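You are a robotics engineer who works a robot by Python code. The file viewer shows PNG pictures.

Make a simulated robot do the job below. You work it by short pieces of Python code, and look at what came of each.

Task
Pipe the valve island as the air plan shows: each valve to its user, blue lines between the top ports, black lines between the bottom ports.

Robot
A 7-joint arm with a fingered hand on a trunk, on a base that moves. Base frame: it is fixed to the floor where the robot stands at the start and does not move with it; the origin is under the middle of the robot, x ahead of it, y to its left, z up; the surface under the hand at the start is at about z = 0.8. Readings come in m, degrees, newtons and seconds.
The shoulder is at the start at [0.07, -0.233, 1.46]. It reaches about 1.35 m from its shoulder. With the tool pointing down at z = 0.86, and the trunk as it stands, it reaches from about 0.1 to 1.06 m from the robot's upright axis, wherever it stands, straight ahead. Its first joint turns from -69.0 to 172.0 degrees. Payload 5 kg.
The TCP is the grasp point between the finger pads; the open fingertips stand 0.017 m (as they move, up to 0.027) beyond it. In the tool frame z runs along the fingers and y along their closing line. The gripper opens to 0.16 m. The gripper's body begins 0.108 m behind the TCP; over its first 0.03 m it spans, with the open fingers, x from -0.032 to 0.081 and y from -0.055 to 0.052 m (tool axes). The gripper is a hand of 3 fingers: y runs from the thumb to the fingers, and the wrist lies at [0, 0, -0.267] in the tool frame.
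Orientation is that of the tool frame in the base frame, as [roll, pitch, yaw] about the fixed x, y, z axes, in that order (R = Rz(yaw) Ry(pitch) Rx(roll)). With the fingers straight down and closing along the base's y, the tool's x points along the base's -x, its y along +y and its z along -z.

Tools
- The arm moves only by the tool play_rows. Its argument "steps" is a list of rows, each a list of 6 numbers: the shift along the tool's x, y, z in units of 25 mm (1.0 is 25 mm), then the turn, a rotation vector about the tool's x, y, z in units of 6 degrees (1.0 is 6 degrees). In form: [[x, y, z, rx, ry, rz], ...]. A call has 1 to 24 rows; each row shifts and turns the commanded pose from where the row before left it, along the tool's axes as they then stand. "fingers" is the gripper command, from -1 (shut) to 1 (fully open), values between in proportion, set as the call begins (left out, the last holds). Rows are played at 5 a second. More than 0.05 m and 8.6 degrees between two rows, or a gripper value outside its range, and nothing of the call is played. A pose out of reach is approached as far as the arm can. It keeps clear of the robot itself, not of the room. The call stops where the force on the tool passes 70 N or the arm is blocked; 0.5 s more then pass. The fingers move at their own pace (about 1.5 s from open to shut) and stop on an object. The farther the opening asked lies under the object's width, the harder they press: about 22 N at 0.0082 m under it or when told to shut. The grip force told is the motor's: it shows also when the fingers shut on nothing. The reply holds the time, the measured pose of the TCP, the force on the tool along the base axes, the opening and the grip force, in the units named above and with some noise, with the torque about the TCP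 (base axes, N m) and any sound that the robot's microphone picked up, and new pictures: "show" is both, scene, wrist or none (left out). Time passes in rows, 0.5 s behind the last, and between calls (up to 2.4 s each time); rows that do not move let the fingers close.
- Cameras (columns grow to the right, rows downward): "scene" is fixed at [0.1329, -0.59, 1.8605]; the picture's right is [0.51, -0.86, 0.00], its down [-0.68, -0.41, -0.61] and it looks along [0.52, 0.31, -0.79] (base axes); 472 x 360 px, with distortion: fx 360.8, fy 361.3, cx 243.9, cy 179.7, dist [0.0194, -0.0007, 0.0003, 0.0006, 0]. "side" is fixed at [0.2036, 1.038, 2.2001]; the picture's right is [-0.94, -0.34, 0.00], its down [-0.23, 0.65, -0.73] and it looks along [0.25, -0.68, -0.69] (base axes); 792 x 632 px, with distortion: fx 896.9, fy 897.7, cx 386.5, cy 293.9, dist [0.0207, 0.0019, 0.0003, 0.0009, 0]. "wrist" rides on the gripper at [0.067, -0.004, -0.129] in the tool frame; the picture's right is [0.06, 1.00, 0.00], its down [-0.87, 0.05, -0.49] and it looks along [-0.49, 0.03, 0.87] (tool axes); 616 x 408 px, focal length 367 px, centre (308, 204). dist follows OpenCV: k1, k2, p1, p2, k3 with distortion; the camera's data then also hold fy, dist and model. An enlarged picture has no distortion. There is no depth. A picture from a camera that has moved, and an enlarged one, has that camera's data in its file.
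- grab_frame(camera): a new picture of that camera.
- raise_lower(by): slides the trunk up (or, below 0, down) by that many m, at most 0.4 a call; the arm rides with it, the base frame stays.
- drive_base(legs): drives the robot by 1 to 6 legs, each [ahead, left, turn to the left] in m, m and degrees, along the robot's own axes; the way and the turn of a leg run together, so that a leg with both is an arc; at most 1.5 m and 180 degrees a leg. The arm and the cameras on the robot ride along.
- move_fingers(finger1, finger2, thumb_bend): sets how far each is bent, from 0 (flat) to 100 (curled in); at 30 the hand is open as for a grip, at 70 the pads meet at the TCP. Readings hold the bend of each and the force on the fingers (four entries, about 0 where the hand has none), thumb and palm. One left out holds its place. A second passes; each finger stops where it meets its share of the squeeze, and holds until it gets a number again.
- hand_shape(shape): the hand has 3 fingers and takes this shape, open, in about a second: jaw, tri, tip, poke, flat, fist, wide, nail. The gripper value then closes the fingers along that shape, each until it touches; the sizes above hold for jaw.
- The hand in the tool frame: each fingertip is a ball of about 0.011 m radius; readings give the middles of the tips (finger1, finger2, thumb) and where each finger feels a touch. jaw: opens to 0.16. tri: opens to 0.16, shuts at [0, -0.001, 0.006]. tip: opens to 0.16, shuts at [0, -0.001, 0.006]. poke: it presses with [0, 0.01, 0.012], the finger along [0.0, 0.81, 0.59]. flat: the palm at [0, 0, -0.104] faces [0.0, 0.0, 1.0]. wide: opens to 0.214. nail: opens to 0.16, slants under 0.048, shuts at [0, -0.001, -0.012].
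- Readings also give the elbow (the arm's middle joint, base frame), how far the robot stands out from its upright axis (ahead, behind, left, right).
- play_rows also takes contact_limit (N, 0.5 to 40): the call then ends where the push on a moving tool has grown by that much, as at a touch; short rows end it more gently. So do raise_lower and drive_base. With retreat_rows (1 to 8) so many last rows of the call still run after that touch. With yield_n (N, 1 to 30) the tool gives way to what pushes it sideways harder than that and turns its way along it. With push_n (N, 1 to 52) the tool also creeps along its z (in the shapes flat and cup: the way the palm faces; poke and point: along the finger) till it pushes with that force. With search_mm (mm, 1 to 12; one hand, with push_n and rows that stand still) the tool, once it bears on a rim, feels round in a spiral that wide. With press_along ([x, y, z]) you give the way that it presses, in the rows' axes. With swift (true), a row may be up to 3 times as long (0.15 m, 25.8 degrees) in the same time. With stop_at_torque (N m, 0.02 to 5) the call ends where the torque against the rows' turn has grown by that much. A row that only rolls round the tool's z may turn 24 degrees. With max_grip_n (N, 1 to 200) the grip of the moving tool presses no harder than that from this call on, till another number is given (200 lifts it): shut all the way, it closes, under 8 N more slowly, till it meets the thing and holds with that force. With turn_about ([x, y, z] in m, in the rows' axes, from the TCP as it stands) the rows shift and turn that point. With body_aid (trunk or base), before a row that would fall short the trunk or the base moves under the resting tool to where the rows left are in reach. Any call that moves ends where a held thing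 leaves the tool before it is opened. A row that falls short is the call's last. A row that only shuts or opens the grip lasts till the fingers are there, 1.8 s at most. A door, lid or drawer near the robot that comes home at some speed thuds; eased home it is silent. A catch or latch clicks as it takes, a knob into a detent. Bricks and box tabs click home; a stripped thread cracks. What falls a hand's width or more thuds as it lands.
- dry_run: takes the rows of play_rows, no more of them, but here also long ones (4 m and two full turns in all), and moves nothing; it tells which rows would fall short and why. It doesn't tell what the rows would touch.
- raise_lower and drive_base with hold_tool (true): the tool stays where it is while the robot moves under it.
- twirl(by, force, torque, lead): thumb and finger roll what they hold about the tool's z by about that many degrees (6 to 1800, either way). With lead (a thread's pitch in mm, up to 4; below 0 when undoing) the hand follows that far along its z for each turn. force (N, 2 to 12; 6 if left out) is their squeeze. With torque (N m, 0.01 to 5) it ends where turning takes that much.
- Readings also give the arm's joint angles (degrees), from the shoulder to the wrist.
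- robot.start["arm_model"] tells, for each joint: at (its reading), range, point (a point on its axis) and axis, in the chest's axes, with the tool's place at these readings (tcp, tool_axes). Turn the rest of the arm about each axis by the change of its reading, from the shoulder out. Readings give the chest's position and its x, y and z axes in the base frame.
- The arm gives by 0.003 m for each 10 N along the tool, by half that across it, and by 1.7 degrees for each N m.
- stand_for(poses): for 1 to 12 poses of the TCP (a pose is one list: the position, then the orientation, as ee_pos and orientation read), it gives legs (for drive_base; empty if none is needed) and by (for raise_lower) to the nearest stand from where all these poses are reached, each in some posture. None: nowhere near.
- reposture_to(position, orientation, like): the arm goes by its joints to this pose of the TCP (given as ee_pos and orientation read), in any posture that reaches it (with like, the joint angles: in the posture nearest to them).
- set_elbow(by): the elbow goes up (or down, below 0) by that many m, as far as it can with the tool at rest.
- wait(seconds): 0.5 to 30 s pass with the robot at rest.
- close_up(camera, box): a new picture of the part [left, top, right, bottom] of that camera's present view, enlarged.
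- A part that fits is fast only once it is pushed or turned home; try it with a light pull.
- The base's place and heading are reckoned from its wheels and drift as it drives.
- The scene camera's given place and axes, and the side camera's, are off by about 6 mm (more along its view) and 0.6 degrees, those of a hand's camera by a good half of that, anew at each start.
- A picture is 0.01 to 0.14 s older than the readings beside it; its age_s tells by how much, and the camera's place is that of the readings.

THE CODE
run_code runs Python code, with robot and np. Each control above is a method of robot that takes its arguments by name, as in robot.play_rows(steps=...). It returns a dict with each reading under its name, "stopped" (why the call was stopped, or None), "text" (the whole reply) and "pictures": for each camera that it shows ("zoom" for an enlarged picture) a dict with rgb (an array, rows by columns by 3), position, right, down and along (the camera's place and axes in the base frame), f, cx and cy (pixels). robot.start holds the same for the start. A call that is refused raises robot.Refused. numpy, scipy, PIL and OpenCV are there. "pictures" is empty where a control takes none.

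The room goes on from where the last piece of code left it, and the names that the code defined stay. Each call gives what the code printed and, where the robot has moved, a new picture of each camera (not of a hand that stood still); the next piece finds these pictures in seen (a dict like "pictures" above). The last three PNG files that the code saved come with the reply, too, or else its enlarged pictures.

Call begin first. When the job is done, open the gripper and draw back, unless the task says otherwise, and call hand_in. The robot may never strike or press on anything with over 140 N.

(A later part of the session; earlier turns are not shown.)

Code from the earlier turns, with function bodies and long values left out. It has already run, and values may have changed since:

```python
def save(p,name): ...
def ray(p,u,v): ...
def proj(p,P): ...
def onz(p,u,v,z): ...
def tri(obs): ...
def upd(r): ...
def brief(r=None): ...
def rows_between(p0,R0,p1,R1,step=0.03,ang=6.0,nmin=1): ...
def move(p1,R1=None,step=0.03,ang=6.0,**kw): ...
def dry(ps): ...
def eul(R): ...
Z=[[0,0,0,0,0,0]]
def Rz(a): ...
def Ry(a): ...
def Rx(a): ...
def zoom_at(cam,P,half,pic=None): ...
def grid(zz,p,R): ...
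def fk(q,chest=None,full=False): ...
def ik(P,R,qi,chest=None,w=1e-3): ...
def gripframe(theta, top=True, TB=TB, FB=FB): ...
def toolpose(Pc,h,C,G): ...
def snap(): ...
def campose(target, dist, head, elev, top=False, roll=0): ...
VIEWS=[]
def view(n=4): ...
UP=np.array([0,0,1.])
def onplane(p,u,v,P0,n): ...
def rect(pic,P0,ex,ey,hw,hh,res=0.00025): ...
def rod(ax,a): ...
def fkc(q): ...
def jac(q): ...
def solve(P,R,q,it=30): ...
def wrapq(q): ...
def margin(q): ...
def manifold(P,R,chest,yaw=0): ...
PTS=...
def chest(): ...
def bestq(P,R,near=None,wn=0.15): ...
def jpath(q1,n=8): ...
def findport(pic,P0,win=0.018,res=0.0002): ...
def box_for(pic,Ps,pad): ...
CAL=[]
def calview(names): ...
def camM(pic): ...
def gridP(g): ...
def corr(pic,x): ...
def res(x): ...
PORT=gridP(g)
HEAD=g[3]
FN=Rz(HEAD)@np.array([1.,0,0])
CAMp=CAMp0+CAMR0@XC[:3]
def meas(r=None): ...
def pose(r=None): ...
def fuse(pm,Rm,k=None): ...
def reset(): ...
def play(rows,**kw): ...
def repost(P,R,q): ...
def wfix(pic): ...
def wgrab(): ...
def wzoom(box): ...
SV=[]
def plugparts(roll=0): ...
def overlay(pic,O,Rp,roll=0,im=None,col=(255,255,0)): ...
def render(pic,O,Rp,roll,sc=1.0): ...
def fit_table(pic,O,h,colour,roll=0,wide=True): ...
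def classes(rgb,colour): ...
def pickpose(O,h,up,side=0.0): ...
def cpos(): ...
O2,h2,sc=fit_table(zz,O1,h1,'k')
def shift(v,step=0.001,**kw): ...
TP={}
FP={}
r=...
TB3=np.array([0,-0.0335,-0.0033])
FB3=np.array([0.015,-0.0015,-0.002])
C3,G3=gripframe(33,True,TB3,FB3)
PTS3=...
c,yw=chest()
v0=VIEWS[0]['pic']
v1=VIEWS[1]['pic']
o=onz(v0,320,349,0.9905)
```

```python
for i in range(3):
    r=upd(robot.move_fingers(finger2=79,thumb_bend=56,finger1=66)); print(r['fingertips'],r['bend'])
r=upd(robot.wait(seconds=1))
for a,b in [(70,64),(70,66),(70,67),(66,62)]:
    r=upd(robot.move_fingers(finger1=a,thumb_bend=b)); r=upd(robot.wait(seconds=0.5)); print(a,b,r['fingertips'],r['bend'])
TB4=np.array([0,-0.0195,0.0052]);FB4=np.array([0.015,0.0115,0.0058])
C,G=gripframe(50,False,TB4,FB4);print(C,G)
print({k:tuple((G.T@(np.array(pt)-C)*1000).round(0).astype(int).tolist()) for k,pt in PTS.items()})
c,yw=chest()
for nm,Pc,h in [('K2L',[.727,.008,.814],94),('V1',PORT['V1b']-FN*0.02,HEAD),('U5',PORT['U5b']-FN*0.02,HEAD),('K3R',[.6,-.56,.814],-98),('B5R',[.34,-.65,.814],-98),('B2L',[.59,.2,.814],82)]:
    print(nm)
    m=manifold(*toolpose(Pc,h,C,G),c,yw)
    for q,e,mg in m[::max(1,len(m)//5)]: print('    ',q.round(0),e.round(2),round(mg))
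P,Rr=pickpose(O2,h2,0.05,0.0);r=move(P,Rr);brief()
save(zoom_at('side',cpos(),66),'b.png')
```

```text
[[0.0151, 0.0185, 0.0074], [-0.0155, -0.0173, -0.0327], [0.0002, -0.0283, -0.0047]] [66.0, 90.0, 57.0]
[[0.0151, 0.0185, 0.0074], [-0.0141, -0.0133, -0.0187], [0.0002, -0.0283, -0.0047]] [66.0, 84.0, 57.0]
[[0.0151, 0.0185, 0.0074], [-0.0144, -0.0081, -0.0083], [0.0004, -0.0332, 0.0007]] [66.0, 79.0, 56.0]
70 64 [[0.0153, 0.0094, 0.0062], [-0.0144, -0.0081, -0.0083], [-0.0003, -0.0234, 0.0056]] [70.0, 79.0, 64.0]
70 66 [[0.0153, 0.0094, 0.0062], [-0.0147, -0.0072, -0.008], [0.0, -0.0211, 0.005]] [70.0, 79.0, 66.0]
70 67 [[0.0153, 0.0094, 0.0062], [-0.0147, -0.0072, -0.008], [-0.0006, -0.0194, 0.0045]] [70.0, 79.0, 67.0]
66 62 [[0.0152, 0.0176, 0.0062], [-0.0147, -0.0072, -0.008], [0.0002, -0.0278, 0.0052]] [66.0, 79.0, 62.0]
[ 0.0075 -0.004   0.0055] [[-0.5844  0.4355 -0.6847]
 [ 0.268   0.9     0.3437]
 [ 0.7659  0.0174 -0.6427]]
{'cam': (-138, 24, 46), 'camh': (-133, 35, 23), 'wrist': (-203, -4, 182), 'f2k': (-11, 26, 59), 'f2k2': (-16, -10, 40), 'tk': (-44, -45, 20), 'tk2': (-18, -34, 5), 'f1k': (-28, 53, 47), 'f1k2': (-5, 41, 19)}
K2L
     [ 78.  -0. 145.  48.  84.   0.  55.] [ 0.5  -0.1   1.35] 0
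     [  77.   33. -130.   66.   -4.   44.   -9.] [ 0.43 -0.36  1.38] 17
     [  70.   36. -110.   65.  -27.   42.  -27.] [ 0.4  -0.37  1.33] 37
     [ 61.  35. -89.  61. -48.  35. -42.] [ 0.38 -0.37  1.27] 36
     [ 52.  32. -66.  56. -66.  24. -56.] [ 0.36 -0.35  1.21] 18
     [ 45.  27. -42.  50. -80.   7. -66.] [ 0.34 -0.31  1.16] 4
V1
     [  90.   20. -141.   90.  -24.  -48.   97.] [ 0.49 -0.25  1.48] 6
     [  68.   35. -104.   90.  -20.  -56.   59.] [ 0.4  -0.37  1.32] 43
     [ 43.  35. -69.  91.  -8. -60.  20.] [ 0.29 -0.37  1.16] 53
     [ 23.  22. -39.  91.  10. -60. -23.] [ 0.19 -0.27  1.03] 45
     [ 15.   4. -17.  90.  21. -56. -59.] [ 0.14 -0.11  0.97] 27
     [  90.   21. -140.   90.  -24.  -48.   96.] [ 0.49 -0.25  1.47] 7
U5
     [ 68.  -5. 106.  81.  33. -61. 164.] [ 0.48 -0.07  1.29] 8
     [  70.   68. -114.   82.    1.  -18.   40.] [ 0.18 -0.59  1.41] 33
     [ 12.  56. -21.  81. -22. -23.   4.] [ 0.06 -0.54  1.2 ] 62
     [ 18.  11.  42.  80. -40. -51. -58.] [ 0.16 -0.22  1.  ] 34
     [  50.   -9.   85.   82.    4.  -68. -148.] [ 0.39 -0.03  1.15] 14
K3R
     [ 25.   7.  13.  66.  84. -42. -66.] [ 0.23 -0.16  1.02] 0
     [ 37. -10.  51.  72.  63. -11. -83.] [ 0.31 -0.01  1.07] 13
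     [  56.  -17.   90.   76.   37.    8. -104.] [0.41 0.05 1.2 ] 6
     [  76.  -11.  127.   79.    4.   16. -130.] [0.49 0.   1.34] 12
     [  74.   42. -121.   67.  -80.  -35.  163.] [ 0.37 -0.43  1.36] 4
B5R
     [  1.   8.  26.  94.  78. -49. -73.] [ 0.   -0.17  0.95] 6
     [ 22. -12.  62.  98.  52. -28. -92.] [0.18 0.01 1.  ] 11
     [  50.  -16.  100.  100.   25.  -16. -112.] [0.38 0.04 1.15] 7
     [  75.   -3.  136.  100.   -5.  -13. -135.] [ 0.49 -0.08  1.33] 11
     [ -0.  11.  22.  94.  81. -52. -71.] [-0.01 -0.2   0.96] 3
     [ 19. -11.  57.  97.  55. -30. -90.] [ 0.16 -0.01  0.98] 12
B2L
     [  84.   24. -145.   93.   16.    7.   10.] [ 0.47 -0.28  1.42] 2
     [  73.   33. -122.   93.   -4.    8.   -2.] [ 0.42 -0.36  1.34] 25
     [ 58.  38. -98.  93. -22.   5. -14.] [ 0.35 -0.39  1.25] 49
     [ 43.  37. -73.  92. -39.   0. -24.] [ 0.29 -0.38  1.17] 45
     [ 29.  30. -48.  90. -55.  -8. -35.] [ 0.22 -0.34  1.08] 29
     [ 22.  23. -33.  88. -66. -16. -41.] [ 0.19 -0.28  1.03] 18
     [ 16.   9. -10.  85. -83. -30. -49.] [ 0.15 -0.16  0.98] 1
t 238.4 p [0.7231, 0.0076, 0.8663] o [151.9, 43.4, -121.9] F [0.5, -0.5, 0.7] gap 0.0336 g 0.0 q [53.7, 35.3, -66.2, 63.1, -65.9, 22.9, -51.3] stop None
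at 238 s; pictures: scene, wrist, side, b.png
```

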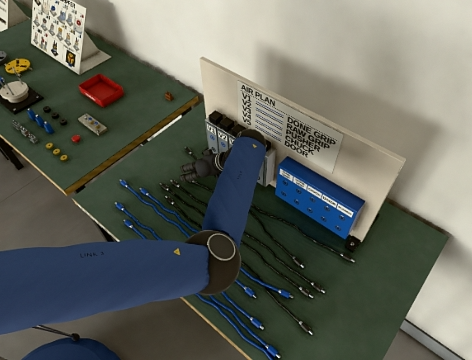

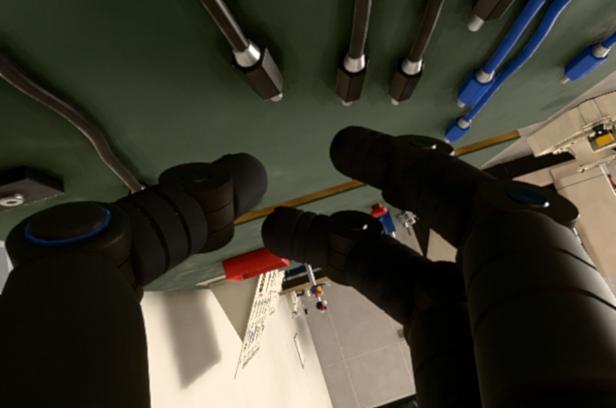

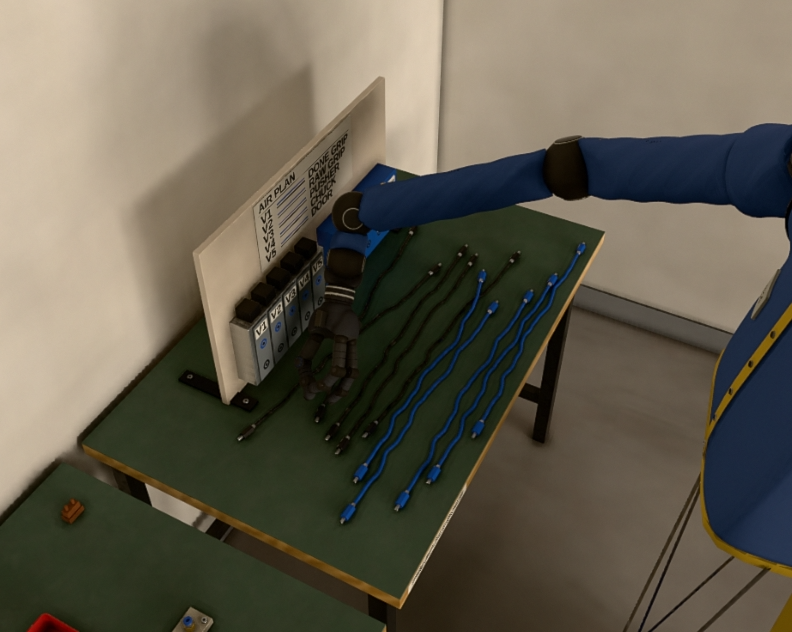

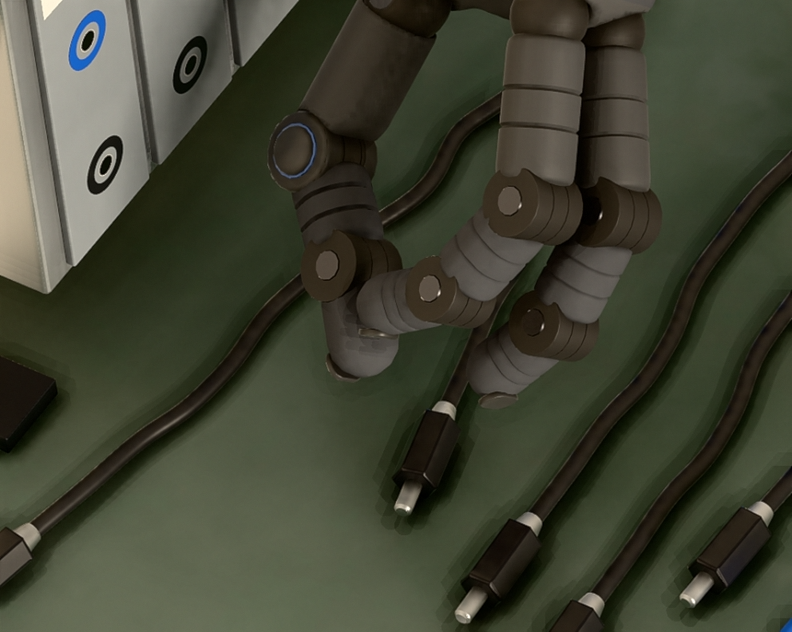

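```python
r=upd(robot.move_fingers(finger1=63,thumb_bend=66));print(r['fingertips'])
SP=0.018
def locate(O,h,colour,wide=True):
    wp=wgrab();zz=wzoom(box_for(wp,[O],58));O=np.array([O[0],O[1],0.807]);O1,h1,sc=fit_table(zz,O,h,colour,wide=wide)
    print('plug',O1,round(h1,1),np.round(sc,2));return O1,h1,overlay(zz,O1,Rz(h1))
O2,h2,a=locate(O2,h2,'k')
P,Rr=pickpose(O2,h2,0.020,0.002);r=move(P,Rr,step=0.012)
O2,h2,a2=locate(O2,h2,'k',False)
P,Rr=pickpose(O2,h2,0.011,0.002);r=move(P,Rr,step=0.004)
def feel_down(n=12,thr=1.0):
    for i in range(n):
        r=shift([0,0,-0.0008])
        if max(r['finger forces'])>thr or r['ft_force'][2]>3.5: break
    print('down',i,cpos(),r['finger forces'],r['ft_force'],r.get('touch'))
feel_down()
def fing(**kw):
    r=upd(robot.move_fingers(**kw));print(kw,r['fingertips'][0],r['fingertips'][2],r['bend'],r['finger forces'],r['grasp_force'],r['ft_force'],r.get('touch'));return r
r=shift(Rz(h2)@np.array([0,0.002,0]))
r=fing(finger1=70)
r=fing(finger1=74,thumb_bend=71)
r=upd(robot.wait(seconds=1));print(r['text'])
wp=wgrab();zz=wzoom(box_for(wp,[O2],58));save(np.hstack([a2,zz['rgb']]),'a.png');save(zoom_at('side',O2,66),'b.png')
```

```text
[[0.0151, 0.0241, 0.0068], [-0.0147, -0.0072, -0.008], [0.0, -0.0201, 0.0045]]
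plug [0.7257 0.0246 0.807 ] 94.5 [0.7  0.71]
plug [0.7257 0.0234 0.807 ] 94.5 [0.63 0.62]
down 4 [0.7291 0.0063 0.8146] [0.1, 0.1, 0.1, 0.0, 1.4, 0.0] [1.1, 0.5, 0.9] [None, None, [0.0021, -0.0201, 0.0137]]
{'finger1': 70} [0.0147, 0.0113, 0.0073] [0.0002, -0.0194, 0.0064] [70.0, 79.0, 67.0] [0.1, 0.1, 0.1, 0.0, 3.1, 0.0] 1.4 [-0.8, -0.8, 2.2] [None, None, [0.0034, -0.0195, 0.0151]]
{'finger1': 74, 'thumb_bend': 71} [0.0149, 0.0062, 0.0045] [0.0007, -0.0177, 0.0058] [72.0, 78.0, 68.0] [5.1, 0.0, 0.0, 0.0, 5.9, 0.0] 6.0 [-0.5, -0.4, 4.1] [[0.0143, -0.0006, 0.0076], None, [0.005, -0.0125, 0.0086]]
t: 247.8
ee_pos: [0.7261, 0.0071, 0.825]
orientation: [151.6, 43.5, -122.5]
ft_force: [-1.6, -0.6, 3.0]
mean force: [-1.34, -0.05, 3.56]
ft_torque: [0.0, 0.01, 0.01]
finger_gap: 0.0138
grasp_force: 5.2
shape: fingers
bend: [72.0, 78.0, 68.0]
finger forces: [5.0, 0.1, 0.1, 0.0, 5.9, 0.0]
fingertips: [[0.0149, 0.0062, 0.0045], [-0.0146, -0.0061, -0.0077], [0.0007, -0.0177, 0.0058]]
touch: [[0.0142, -0.0005, 0.0075], -, [0.0051, -0.0121, 0.0086]]
joint angles: [53.2, 32.8, -68.0, 57.0, -64.7, 24.7, -54.8]
elbow: [0.3544, -0.3546, 1.2157]
trunk travel left (down, up): [-0.891, 0.049]
robot x, y, heading: [-0.1194, 0.1555, 0.0]
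stands out: [0.92, 0.28, 0.28, 0.606]
chest position: [-0.1103, 0.1455, 1.501]
chest axes: [[1.0, 0.0024, -0.0045], [-0.0024, 1.0, 0.0041], [0.0046, -0.0041, 1.0]]
at 248 s; pictures: scene, wrist, side, a.png, b.png
```

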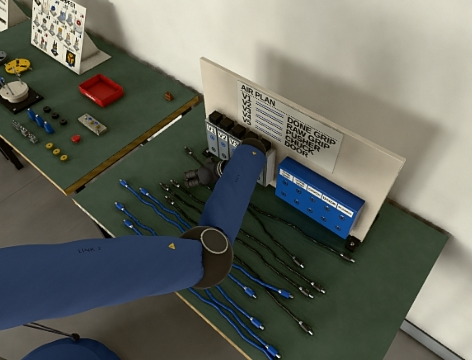

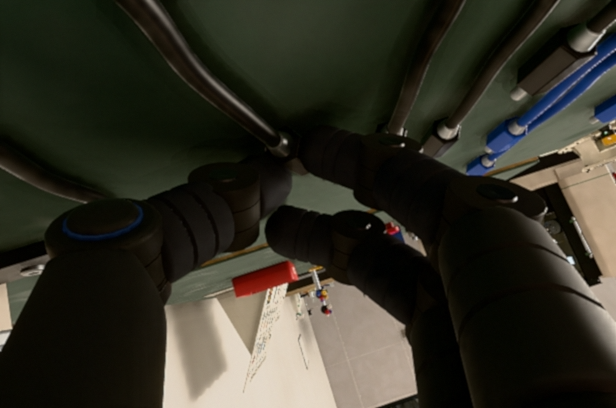

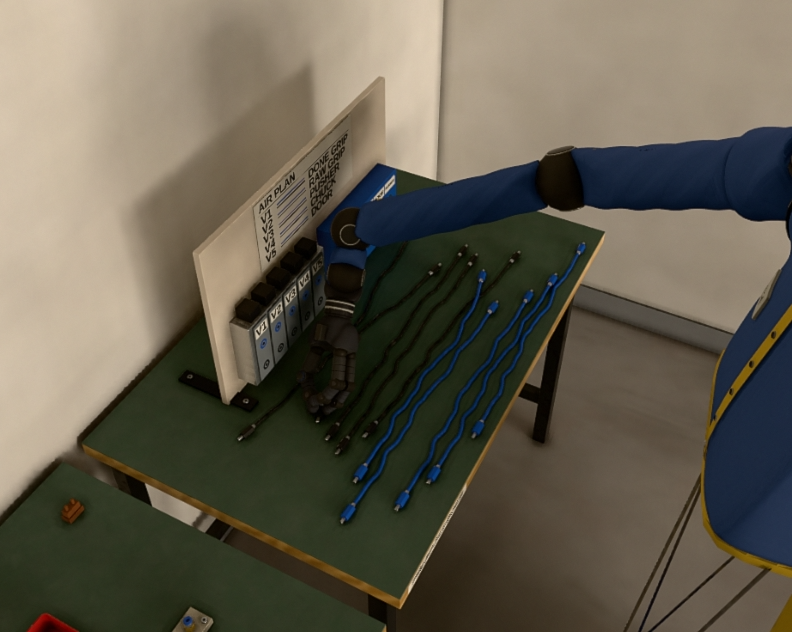

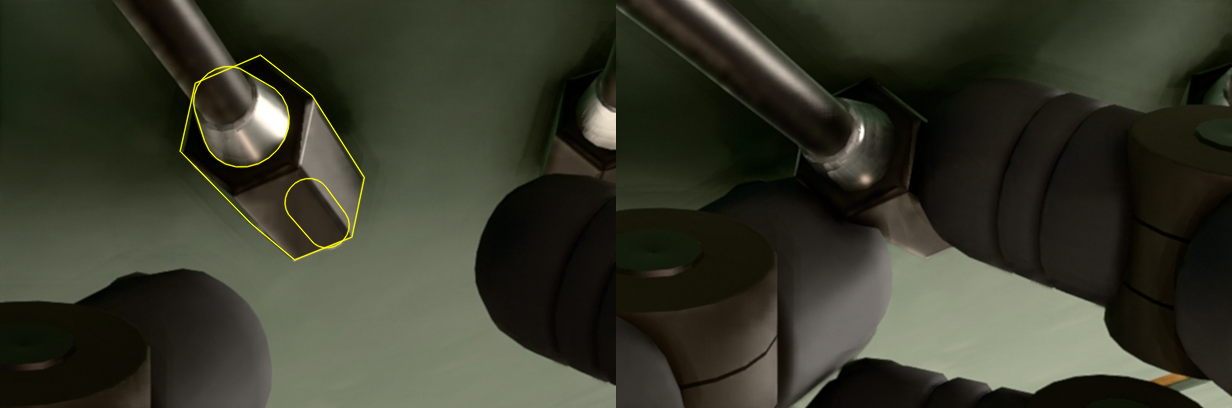

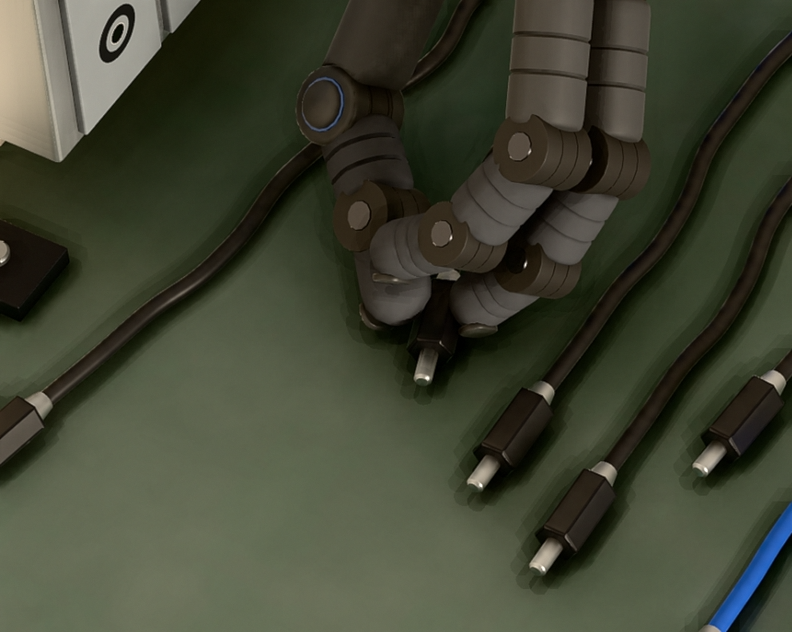

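```python
r=shift([0,0,0.015],step=0.003);brief();print(r['fingertips'],r['finger forces'],r.get('touch'))
r=upd(robot.wait(seconds=2));print(r['fingertips'],r['finger forces'],r.get('touch'))
zz=wzoom([240,115,352,189]);save(zz,'a.png');save(zoom_at('side',O2,66),'b.png')
```

```text
STOPPED: stopped in row 6: the held thing left the tool; the commanded pose is now the measured one
t 249.3 p [0.7264, 0.0068, 0.8342] o [151.6, 43.5, -122.5] F [-0.4, -0.1, 0.8] gap 0.0105 g 0.1 q [53.2, 33.5, -67.5, 58.5, -64.9, 24.2, -53.9] stop stopped in row 6: the held thing left the tool; the commanded pose is now the measured one
[[0.015, 0.0018, 0.0012], [-0.0146, -0.0061, -0.0077], [-0.0002, -0.0168, 0.0056]] [0.0, 0.0, 0.1, 0.1, 0.1, 0.0] None
[[0.015, 0.0018, 0.0012], [-0.0146, -0.0061, -0.0077], [-0.0002, -0.0168, 0.0056]] [0.1, 0.0, 0.1, 0.0, 0.0, 0.0] None
at 251 s; pictures: scene, wrist, side, a.png, b.png
```

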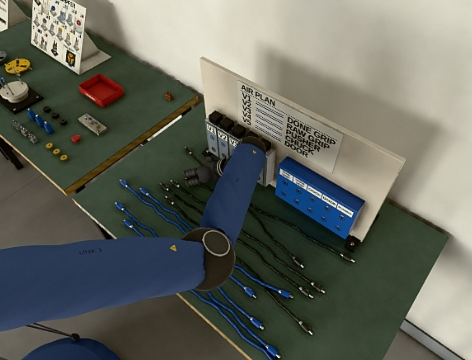

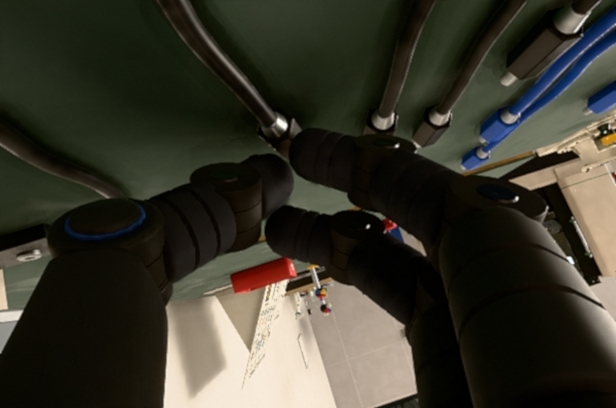

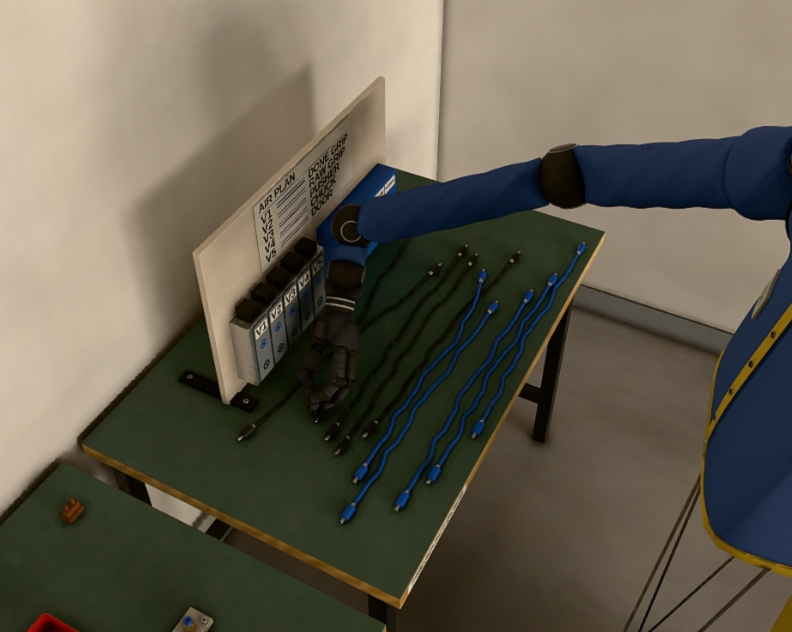

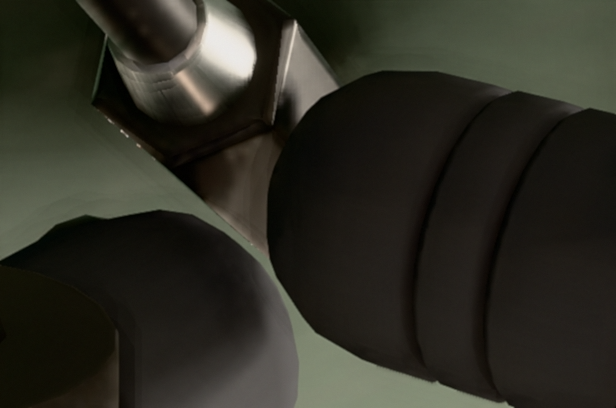

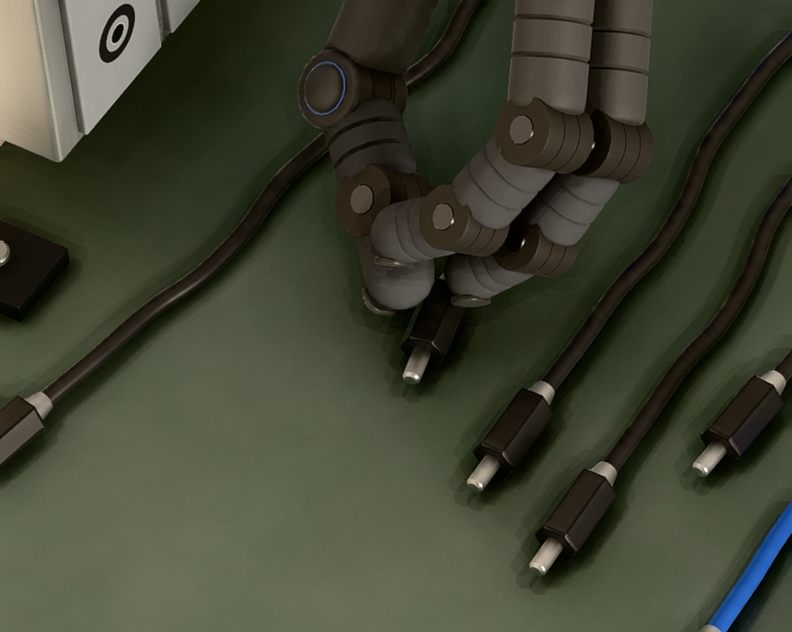

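```python
r=shift([0,0,0.06],step=0.02)
r=upd(robot.hand_shape(shape='nail'));r=play(Z*10,fingers=-0.68);print(r['fingertips'],r['finger_gap'])
def nailframe(psi,th=0):
    a=np.array([-np.cos(np.radians(psi)),-np.sin(np.radians(psi)),0]);u0=np.array([0,0,-1.]);t=np.radians(th)
    a,u=a*np.cos(t)-u0*np.sin(t),u0*np.cos(t)+a*np.sin(t)
    return np.array([-0.0075,-0.0005,-0.012]),np.stack([a,np.cross(u,a),u],1)
C,G=nailframe(8);SP=0.013
c,yw=chest()
for nm,Pc,h in [('K2L',[.727,.008,.814],94),('V1',PORT['V1b']-FN*0.02,HEAD),('U5',PORT['U5b']-FN*0.02,HEAD),('K3R',[.6,-.56,.814],-98),('B5R',[.34,-.65,.814],-98),('B2L',[.59,.2,.814],82)]:
    print(nm)
    m=manifold(*toolpose(Pc,h,C,G),c,yw)
    for q,e,mg in m[::max(1,len(m)//5)]: print('    ',q.round(0),e.round(2),round(mg))
P,Rr=pickpose(O2,h2,0.06,0.0);print(dry([(P,Rr)]));r=move(P,Rr);brief()
O2,h2,a=locate(O2,h2,'k');save(a,'a.png')
save(zoom_at('side',cpos(),66),'b.png')
```

```text
[[0.0148, 0.023, -0.011], [-0.0147, 0.0235, -0.0123], [0.0004, -0.0245, -0.0129]] 0.0256
K2L
     [  90.   14. -142.   75.  -38.   12.  -35.] [ 0.51 -0.19  1.48] 5
     [  84.   20. -127.   73.  -50.    5.  -44.] [ 0.49 -0.24  1.43] 20
     [  77.   23. -111.   71.  -61.   -3.  -52.] [ 0.47 -0.27  1.37] 23
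     [ 69.  25. -95.  69. -70. -13. -59.] [ 0.45 -0.28  1.31] 14
     [ 60.  25. -78.  67. -78. -24. -65.] [ 0.42 -0.28  1.25] 6
V1
     [ 88. -23. 131.  60.  52.  18. 136.] [0.49 0.11 1.46] 0
     [  84.   17. -120.   58.  -59.   11.   46.] [ 0.5  -0.21  1.43] 25
     [ 65.  18. -71.  49. -82. -24.  26.] [ 0.46 -0.22  1.29] 2
     [  37.   -4.    7.   63.  -37. -102.  -56.] [ 0.32 -0.04  1.08] 13
     [  35.   -2.   -8.   66.   18. -102. -100.] [ 0.31 -0.06  1.07] 13
     [  42.   -1.  -20.   54.   72. -104. -145.] [ 0.36 -0.06  1.11] 11
U5
     [ 70.  12.  87.  35.  78. -17. 136.] [ 0.47 -0.23  1.32] 6
     [  82.   44. -124.   47.  -56.   21.   11.] [ 0.38 -0.45  1.43] 23
     [ 53.  39. -27.  32. -82. -45. -26.] [ 0.34 -0.42  1.27] 2
     [ 39.  21.  30.  50. -45. -96. -81.] [ 0.31 -0.3   1.13] 19
     [  42.   19.   15.   48.   52.  -95. -165.] [ 0.34 -0.27  1.13] 7
     [ 72.  12.  94.  36.  76. -11. 133.] [ 0.47 -0.23  1.33] 8
K3R
     [  60.    5.   84.   61.   81.  -30. -151.] [ 0.44 -0.16  1.23] 3
     [  75.    8.  114.   66.   64.   -5. -165.] [ 0.49 -0.19  1.35] 7
     [  83.   58. -128.   70.  -46.   11.  107.] [ 0.27 -0.54  1.44] 19
     [ 63.  61. -91.  67. -61.  -2.  95.] [ 0.23 -0.55  1.37] 23
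     [ 47.  60. -63.  64. -71. -13.  87.] [ 0.2  -0.55  1.31] 13
     [ 32.  52. -27.  60. -82. -33.  78.] [ 0.18 -0.51  1.22] 2
B5R
     [ 67.  14. 110.  85.  74. -21. 171.] [ 0.45 -0.25  1.28] 1
     [ 90.  29. 139.  89.  41.   1. 151.] [ 0.44 -0.37  1.48] 8
     [  68.   85. -112.   89.  -46.   -1.   94.] [ 0.04 -0.63  1.46] 35
     [ 28.  85. -68.  88. -50.  -3.  91.] [ 0.01 -0.64  1.44] 34
     [ -2.  81. -31.  88. -56.  -7.  88.] [-0.01 -0.63  1.4 ] 28
     [-15.  62.   9.  84. -79. -26.  75.] [-0.07 -0.58  1.25] 5
B2L
     [  94.   -2. -147.   89.  -33.    5.    2.] [ 0.52 -0.04  1.51] 0
     [  91.    2. -140.   89.  -40.    2.   -3.] [ 0.52 -0.08  1.49] 7
     [  88.    6. -133.   88.  -46.   -1.   -7.] [ 0.52 -0.11  1.46] 14
     [  84.    9. -126.   87.  -53.   -4.  -11.] [ 0.51 -0.14  1.42] 21
     [  80.   12. -119.   86.  -59.   -8.  -15.] [ 0.5  -0.16  1.39] 25
     [  75.   14. -111.   85.  -64.  -12.  -18.] [ 0.49 -0.18  1.35] 20
     [  70.   15. -103.   84.  -69.  -17.  -21.] [ 0.48 -0.19  1.31] 15
     [ 66.  16. -95.  83. -75. -22. -24.] [ 0.46 -0.2   1.27] 9
     [ 61.  16. -87.  82. -80. -27. -27.] [ 0.44 -0.2   1.24] 4
every row is in reach
fingertips at the last pose, as now bent (base frame): [[0.709, -0.017, 0.866], [0.702, 0.012, 0.867], [0.753, 0.008, 0.868]]
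t 260.1 p [0.7301, 0.0032, 0.8545] o [179.8, 0.0, -77.7] F [0.7, -0.1, -0.8] gap 0.0256 g 0.0 q [72.7, 26.3, -94.6, 73.8, -73.9, -11.7, -55.6] stop None
plug [0.7262 0.0242 0.807 ] 94.6 [0.84 0.71]
at 260 s; pictures: scene, wrist, side, a.png, b.png
```

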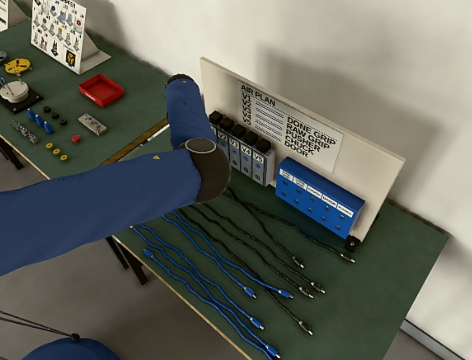

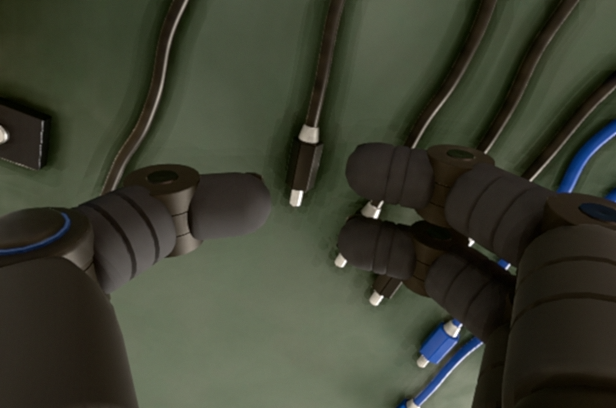

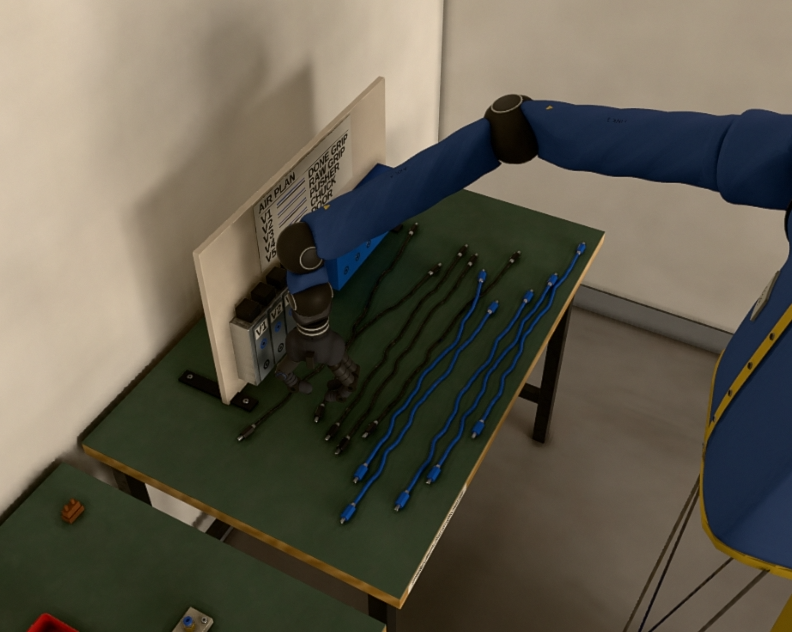

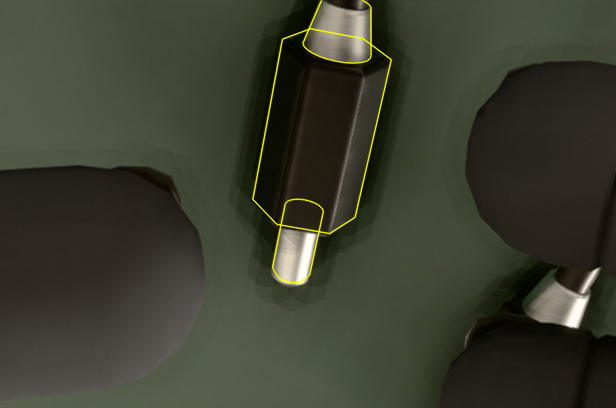

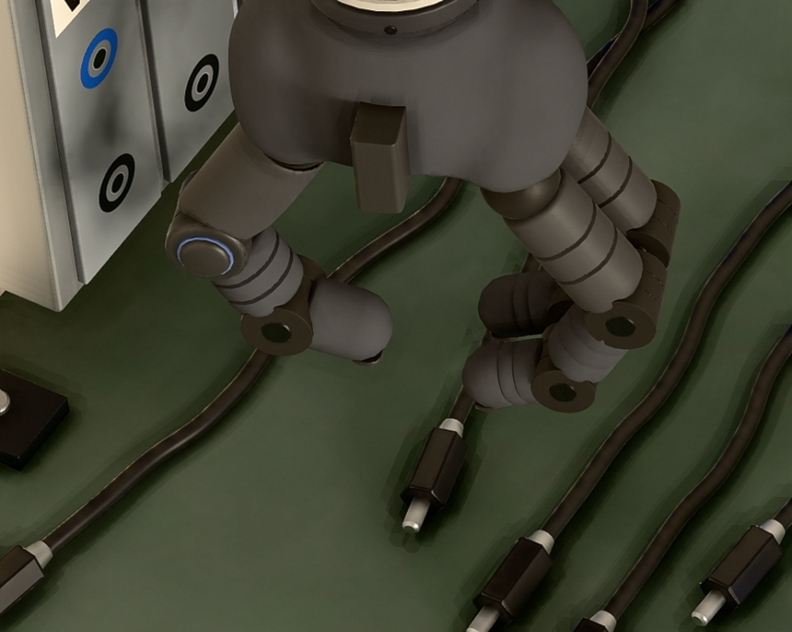

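```python
r=shift([0,0,0.02],step=0.02)
r=upd(robot.hand_shape(shape='tip'));r=play(Z*10,fingers=-0.7);print(r['fingertips'],r['finger_gap'])
C,G=nailframe(8);C=np.array([-0.0075,-0.001,0.0058]);SP=0.013
P,Rr=pickpose(O2,h2,0.028,0.0);r=move(P,Rr,step=0.015);brief()
O2,h2,a=locate(O2,h2,'k')
P,Rr=pickpose(O2,h2,0.010,0.0);r=move(P,Rr,step=0.005)
feel_down(thr=1.0)
r=play(Z*10,fingers=-1,max_grip_n=6,push_n=3);print(r['text'])
wp=wgrab();zz=wzoom([240,130,380,223]);save(np.hstack([a,zz['rgb']]),'a.png');save(zoom_at('side',O2,66),'b.png')
```

```text
[[0.0144, 0.0221, 0.0064], [-0.0149, 0.0217, 0.006], [-0.0001, -0.0247, 0.0052]] 0.0242
t 267.7 p [0.7276, 0.004, 0.8405] o [-179.8, -0.3, -77.1] F [-0.6, 0.2, -0.2] gap 0.0242 g 0.0 q [73.2, 25.8, -97.3, 73.8, -71.5, -11.1, -55.5] stop None
plug [0.7266 0.0228 0.807 ] 94.7 [0.82 0.69]
down 5 [0.7273 0.0102 0.8127] [0.1, 0.0, 0.0, 0.1, 1.5, 0.0] [-0.2, 0.6, 1.3] [None, None, [-0.0019, -0.0269, 0.019]]
t: 274.4
ee_pos: [0.7278, 0.0027, 0.8189]
orientation: [-179.9, -0.3, -77.1]
ft_force: [0.7, 0.2, 2.2]
mean force: [-0.47, -0.35, 3.29]
ft_torque: [-0.02, -0.02, -0.03]
finger_gap: 0.004
grasp_force: 5.0
shape: tip
bend: [71.0, 68.0, 68.0]
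finger forces: [0.4, 2.6, 0.0, 0.0, 5.7, 0.0]
fingertips: [[0.0152, 0.0077, 0.007], [-0.0154, 0.0154, 0.006], [0.0001, -0.0172, 0.0052]]
touch: [[0.0111, 0.0063, 0.0189], [-0.0157, 0.0068, 0.0107], [0.0011, -0.0084, 0.0103]]
joint angles: [71.9, 25.3, -97.8, 71.8, -70.0, -11.3, -56.9]
elbow: [0.4507, -0.2843, 1.3345]
joints allow a turn about the tool's z of: [240.0, -140.0]
trunk travel left (down, up): [-0.891, 0.049]
robot x, y, heading: [-0.1194, 0.1555, 0.0]
stands out: [0.931, 0.28, 0.28, 0.535]
chest position: [-0.1109, 0.1477, 1.499]
chest axes: [[1.0, 0.0024, -0.0051], [-0.0024, 1.0, 0.0032], [0.0051, -0.0032, 1.0]]
at 274 s; pictures: scene, wrist, side, a.png, b.png
```

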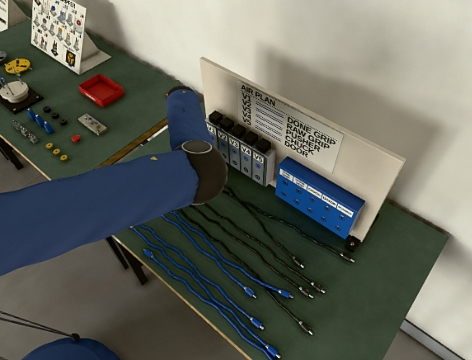

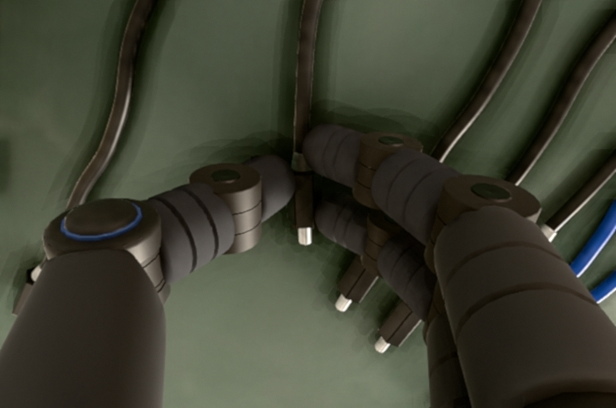

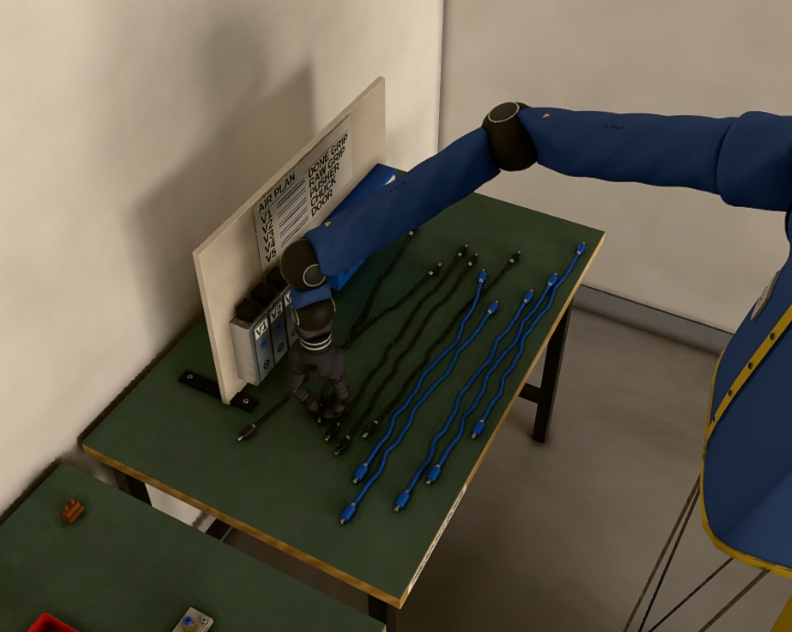

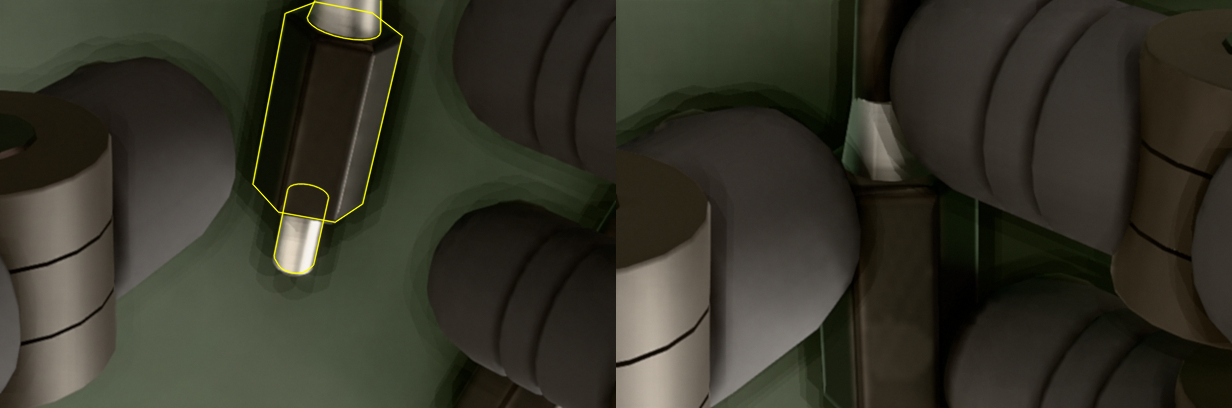

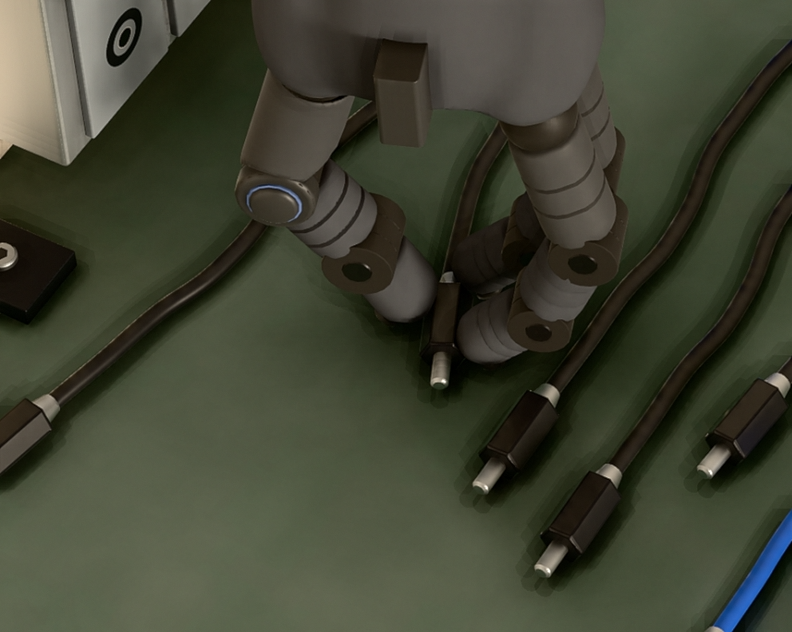

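```python
r=shift([0,0,0.012],step=0.003);brief();print(r['fingertips'],r['finger forces'],r.get('touch'))
r=upd(robot.wait(seconds=2));print(r['fingertips'],r['finger forces'],r.get('touch'))
BOXH=[220,135,400,254]
zz=wzoom(BOXH);save(zz,'a.png');save(zoom_at('side',O2,66),'b.png')
```

```text
t 275.7 p [0.7265, 0.0028, 0.8305] o [-179.8, -0.3, -77.1] F [0.2, -0.4, 0.2] gap 0.0033 g 5.1 q [72.5, 25.6, -97.5, 72.8, -70.8, -11.2, -56.3] stop None
[[0.0147, 0.0069, 0.0076], [-0.0156, 0.0132, 0.0059], [0.0001, -0.0152, 0.0053]] [0.0, 1.2, 0.0, 0.0, 3.2, 0.0] [None, [-0.0144, 0.0031, 0.01], [0.0015, -0.0069, 0.0103]]
[[0.0147, 0.0069, 0.0076], [-0.0156, 0.0132, 0.0059], [0.0001, -0.0152, 0.0053]] [0.0, 1.2, 0.0, 0.0, 3.3, 0.0] [None, [-0.0152, 0.0039, 0.0101], [0.0015, -0.0068, 0.0101]]
at 278 s; pictures: scene, wrist, side, a.png, b.png
```

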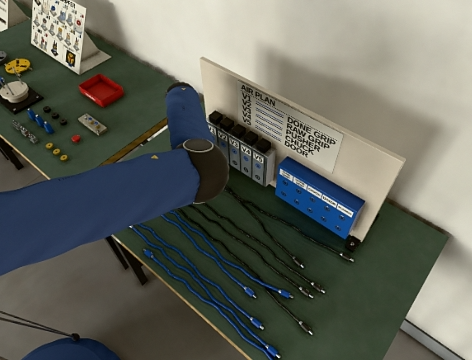

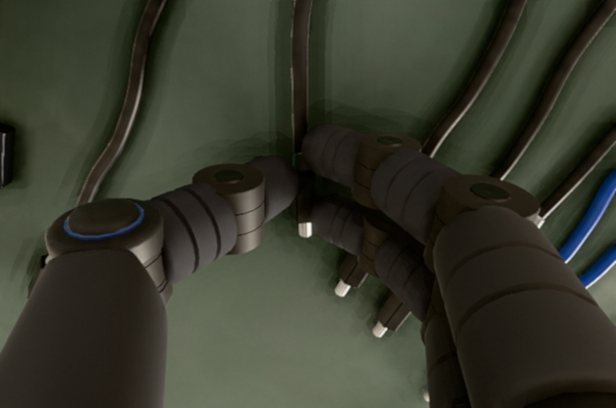

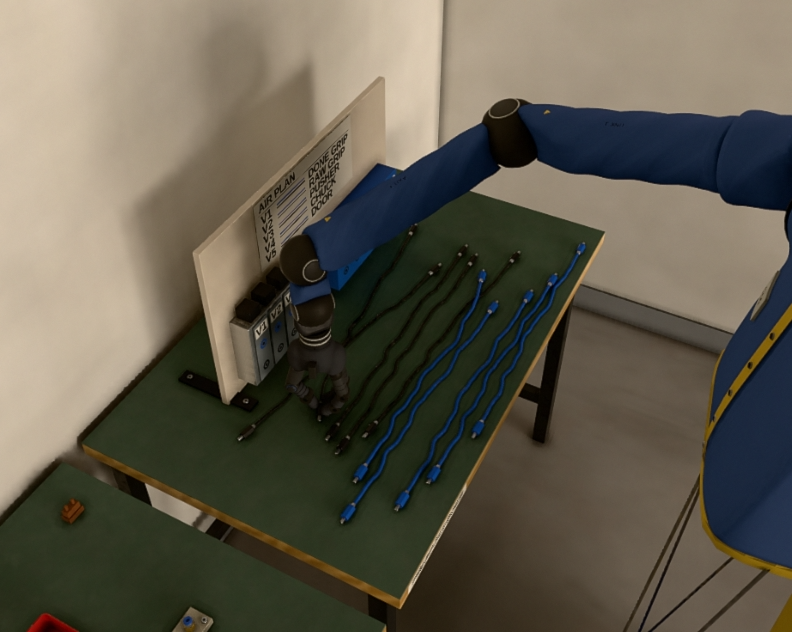

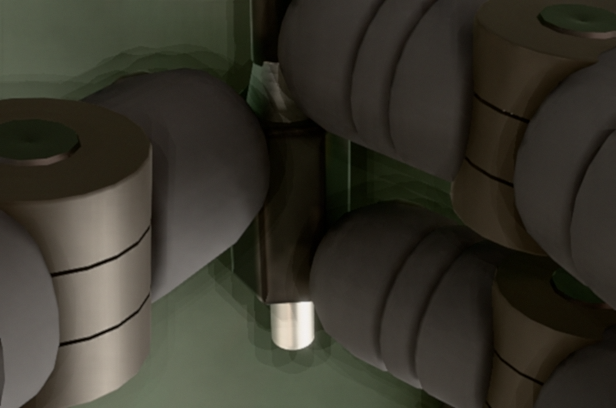

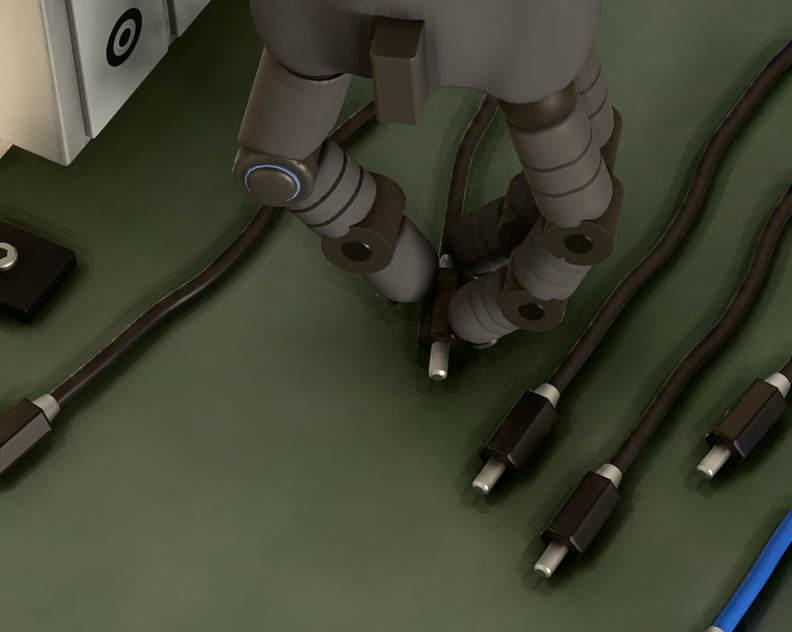

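```python
def show(r): print(r['fingertips'],r['finger forces'],r['grasp_force'],r.get('touch'),r['stopped'])
r=upd(robot.wait(seconds=5));show(r)
for gN in (9,13):
    r=play(Z*6,fingers=-1,max_grip_n=gN);show(r)
    if max(r['finger forces'])<0.5: break
zz=wzoom(BOXH);save(zz,'a.png');save(zoom_at('side',O2,66),'b.png')
```

```text
[[0.0147, 0.0069, 0.0076], [-0.0156, 0.0132, 0.0059], [0.0001, -0.0152, 0.0053]] [0.0, 1.3, 0.0, 0.0, 3.2, 0.0] 5.5 [None, [-0.0157, 0.0044, 0.0104], [0.001, -0.0064, 0.0105]] None
[[0.0147, 0.0069, 0.0076], [-0.0156, 0.0132, 0.0059], [0.0001, -0.0152, 0.0053]] [0.0, 1.3, 0.0, 0.0, 3.1, 0.0] 4.6 [None, [-0.0151, 0.0038, 0.0111], [0.0013, -0.0068, 0.0101]] None
[[0.0147, 0.0069, 0.0076], [-0.0156, 0.0132, 0.0059], [0.0001, -0.0152, 0.0053]] [0.1, 1.2, 0.0, 0.0, 3.2, 0.1] 5.1 [None, [-0.0157, 0.004, 0.0102], [0.0007, -0.0069, 0.0102]] None
at 285 s; pictures: scene, wrist, side, a.png, b.png
```

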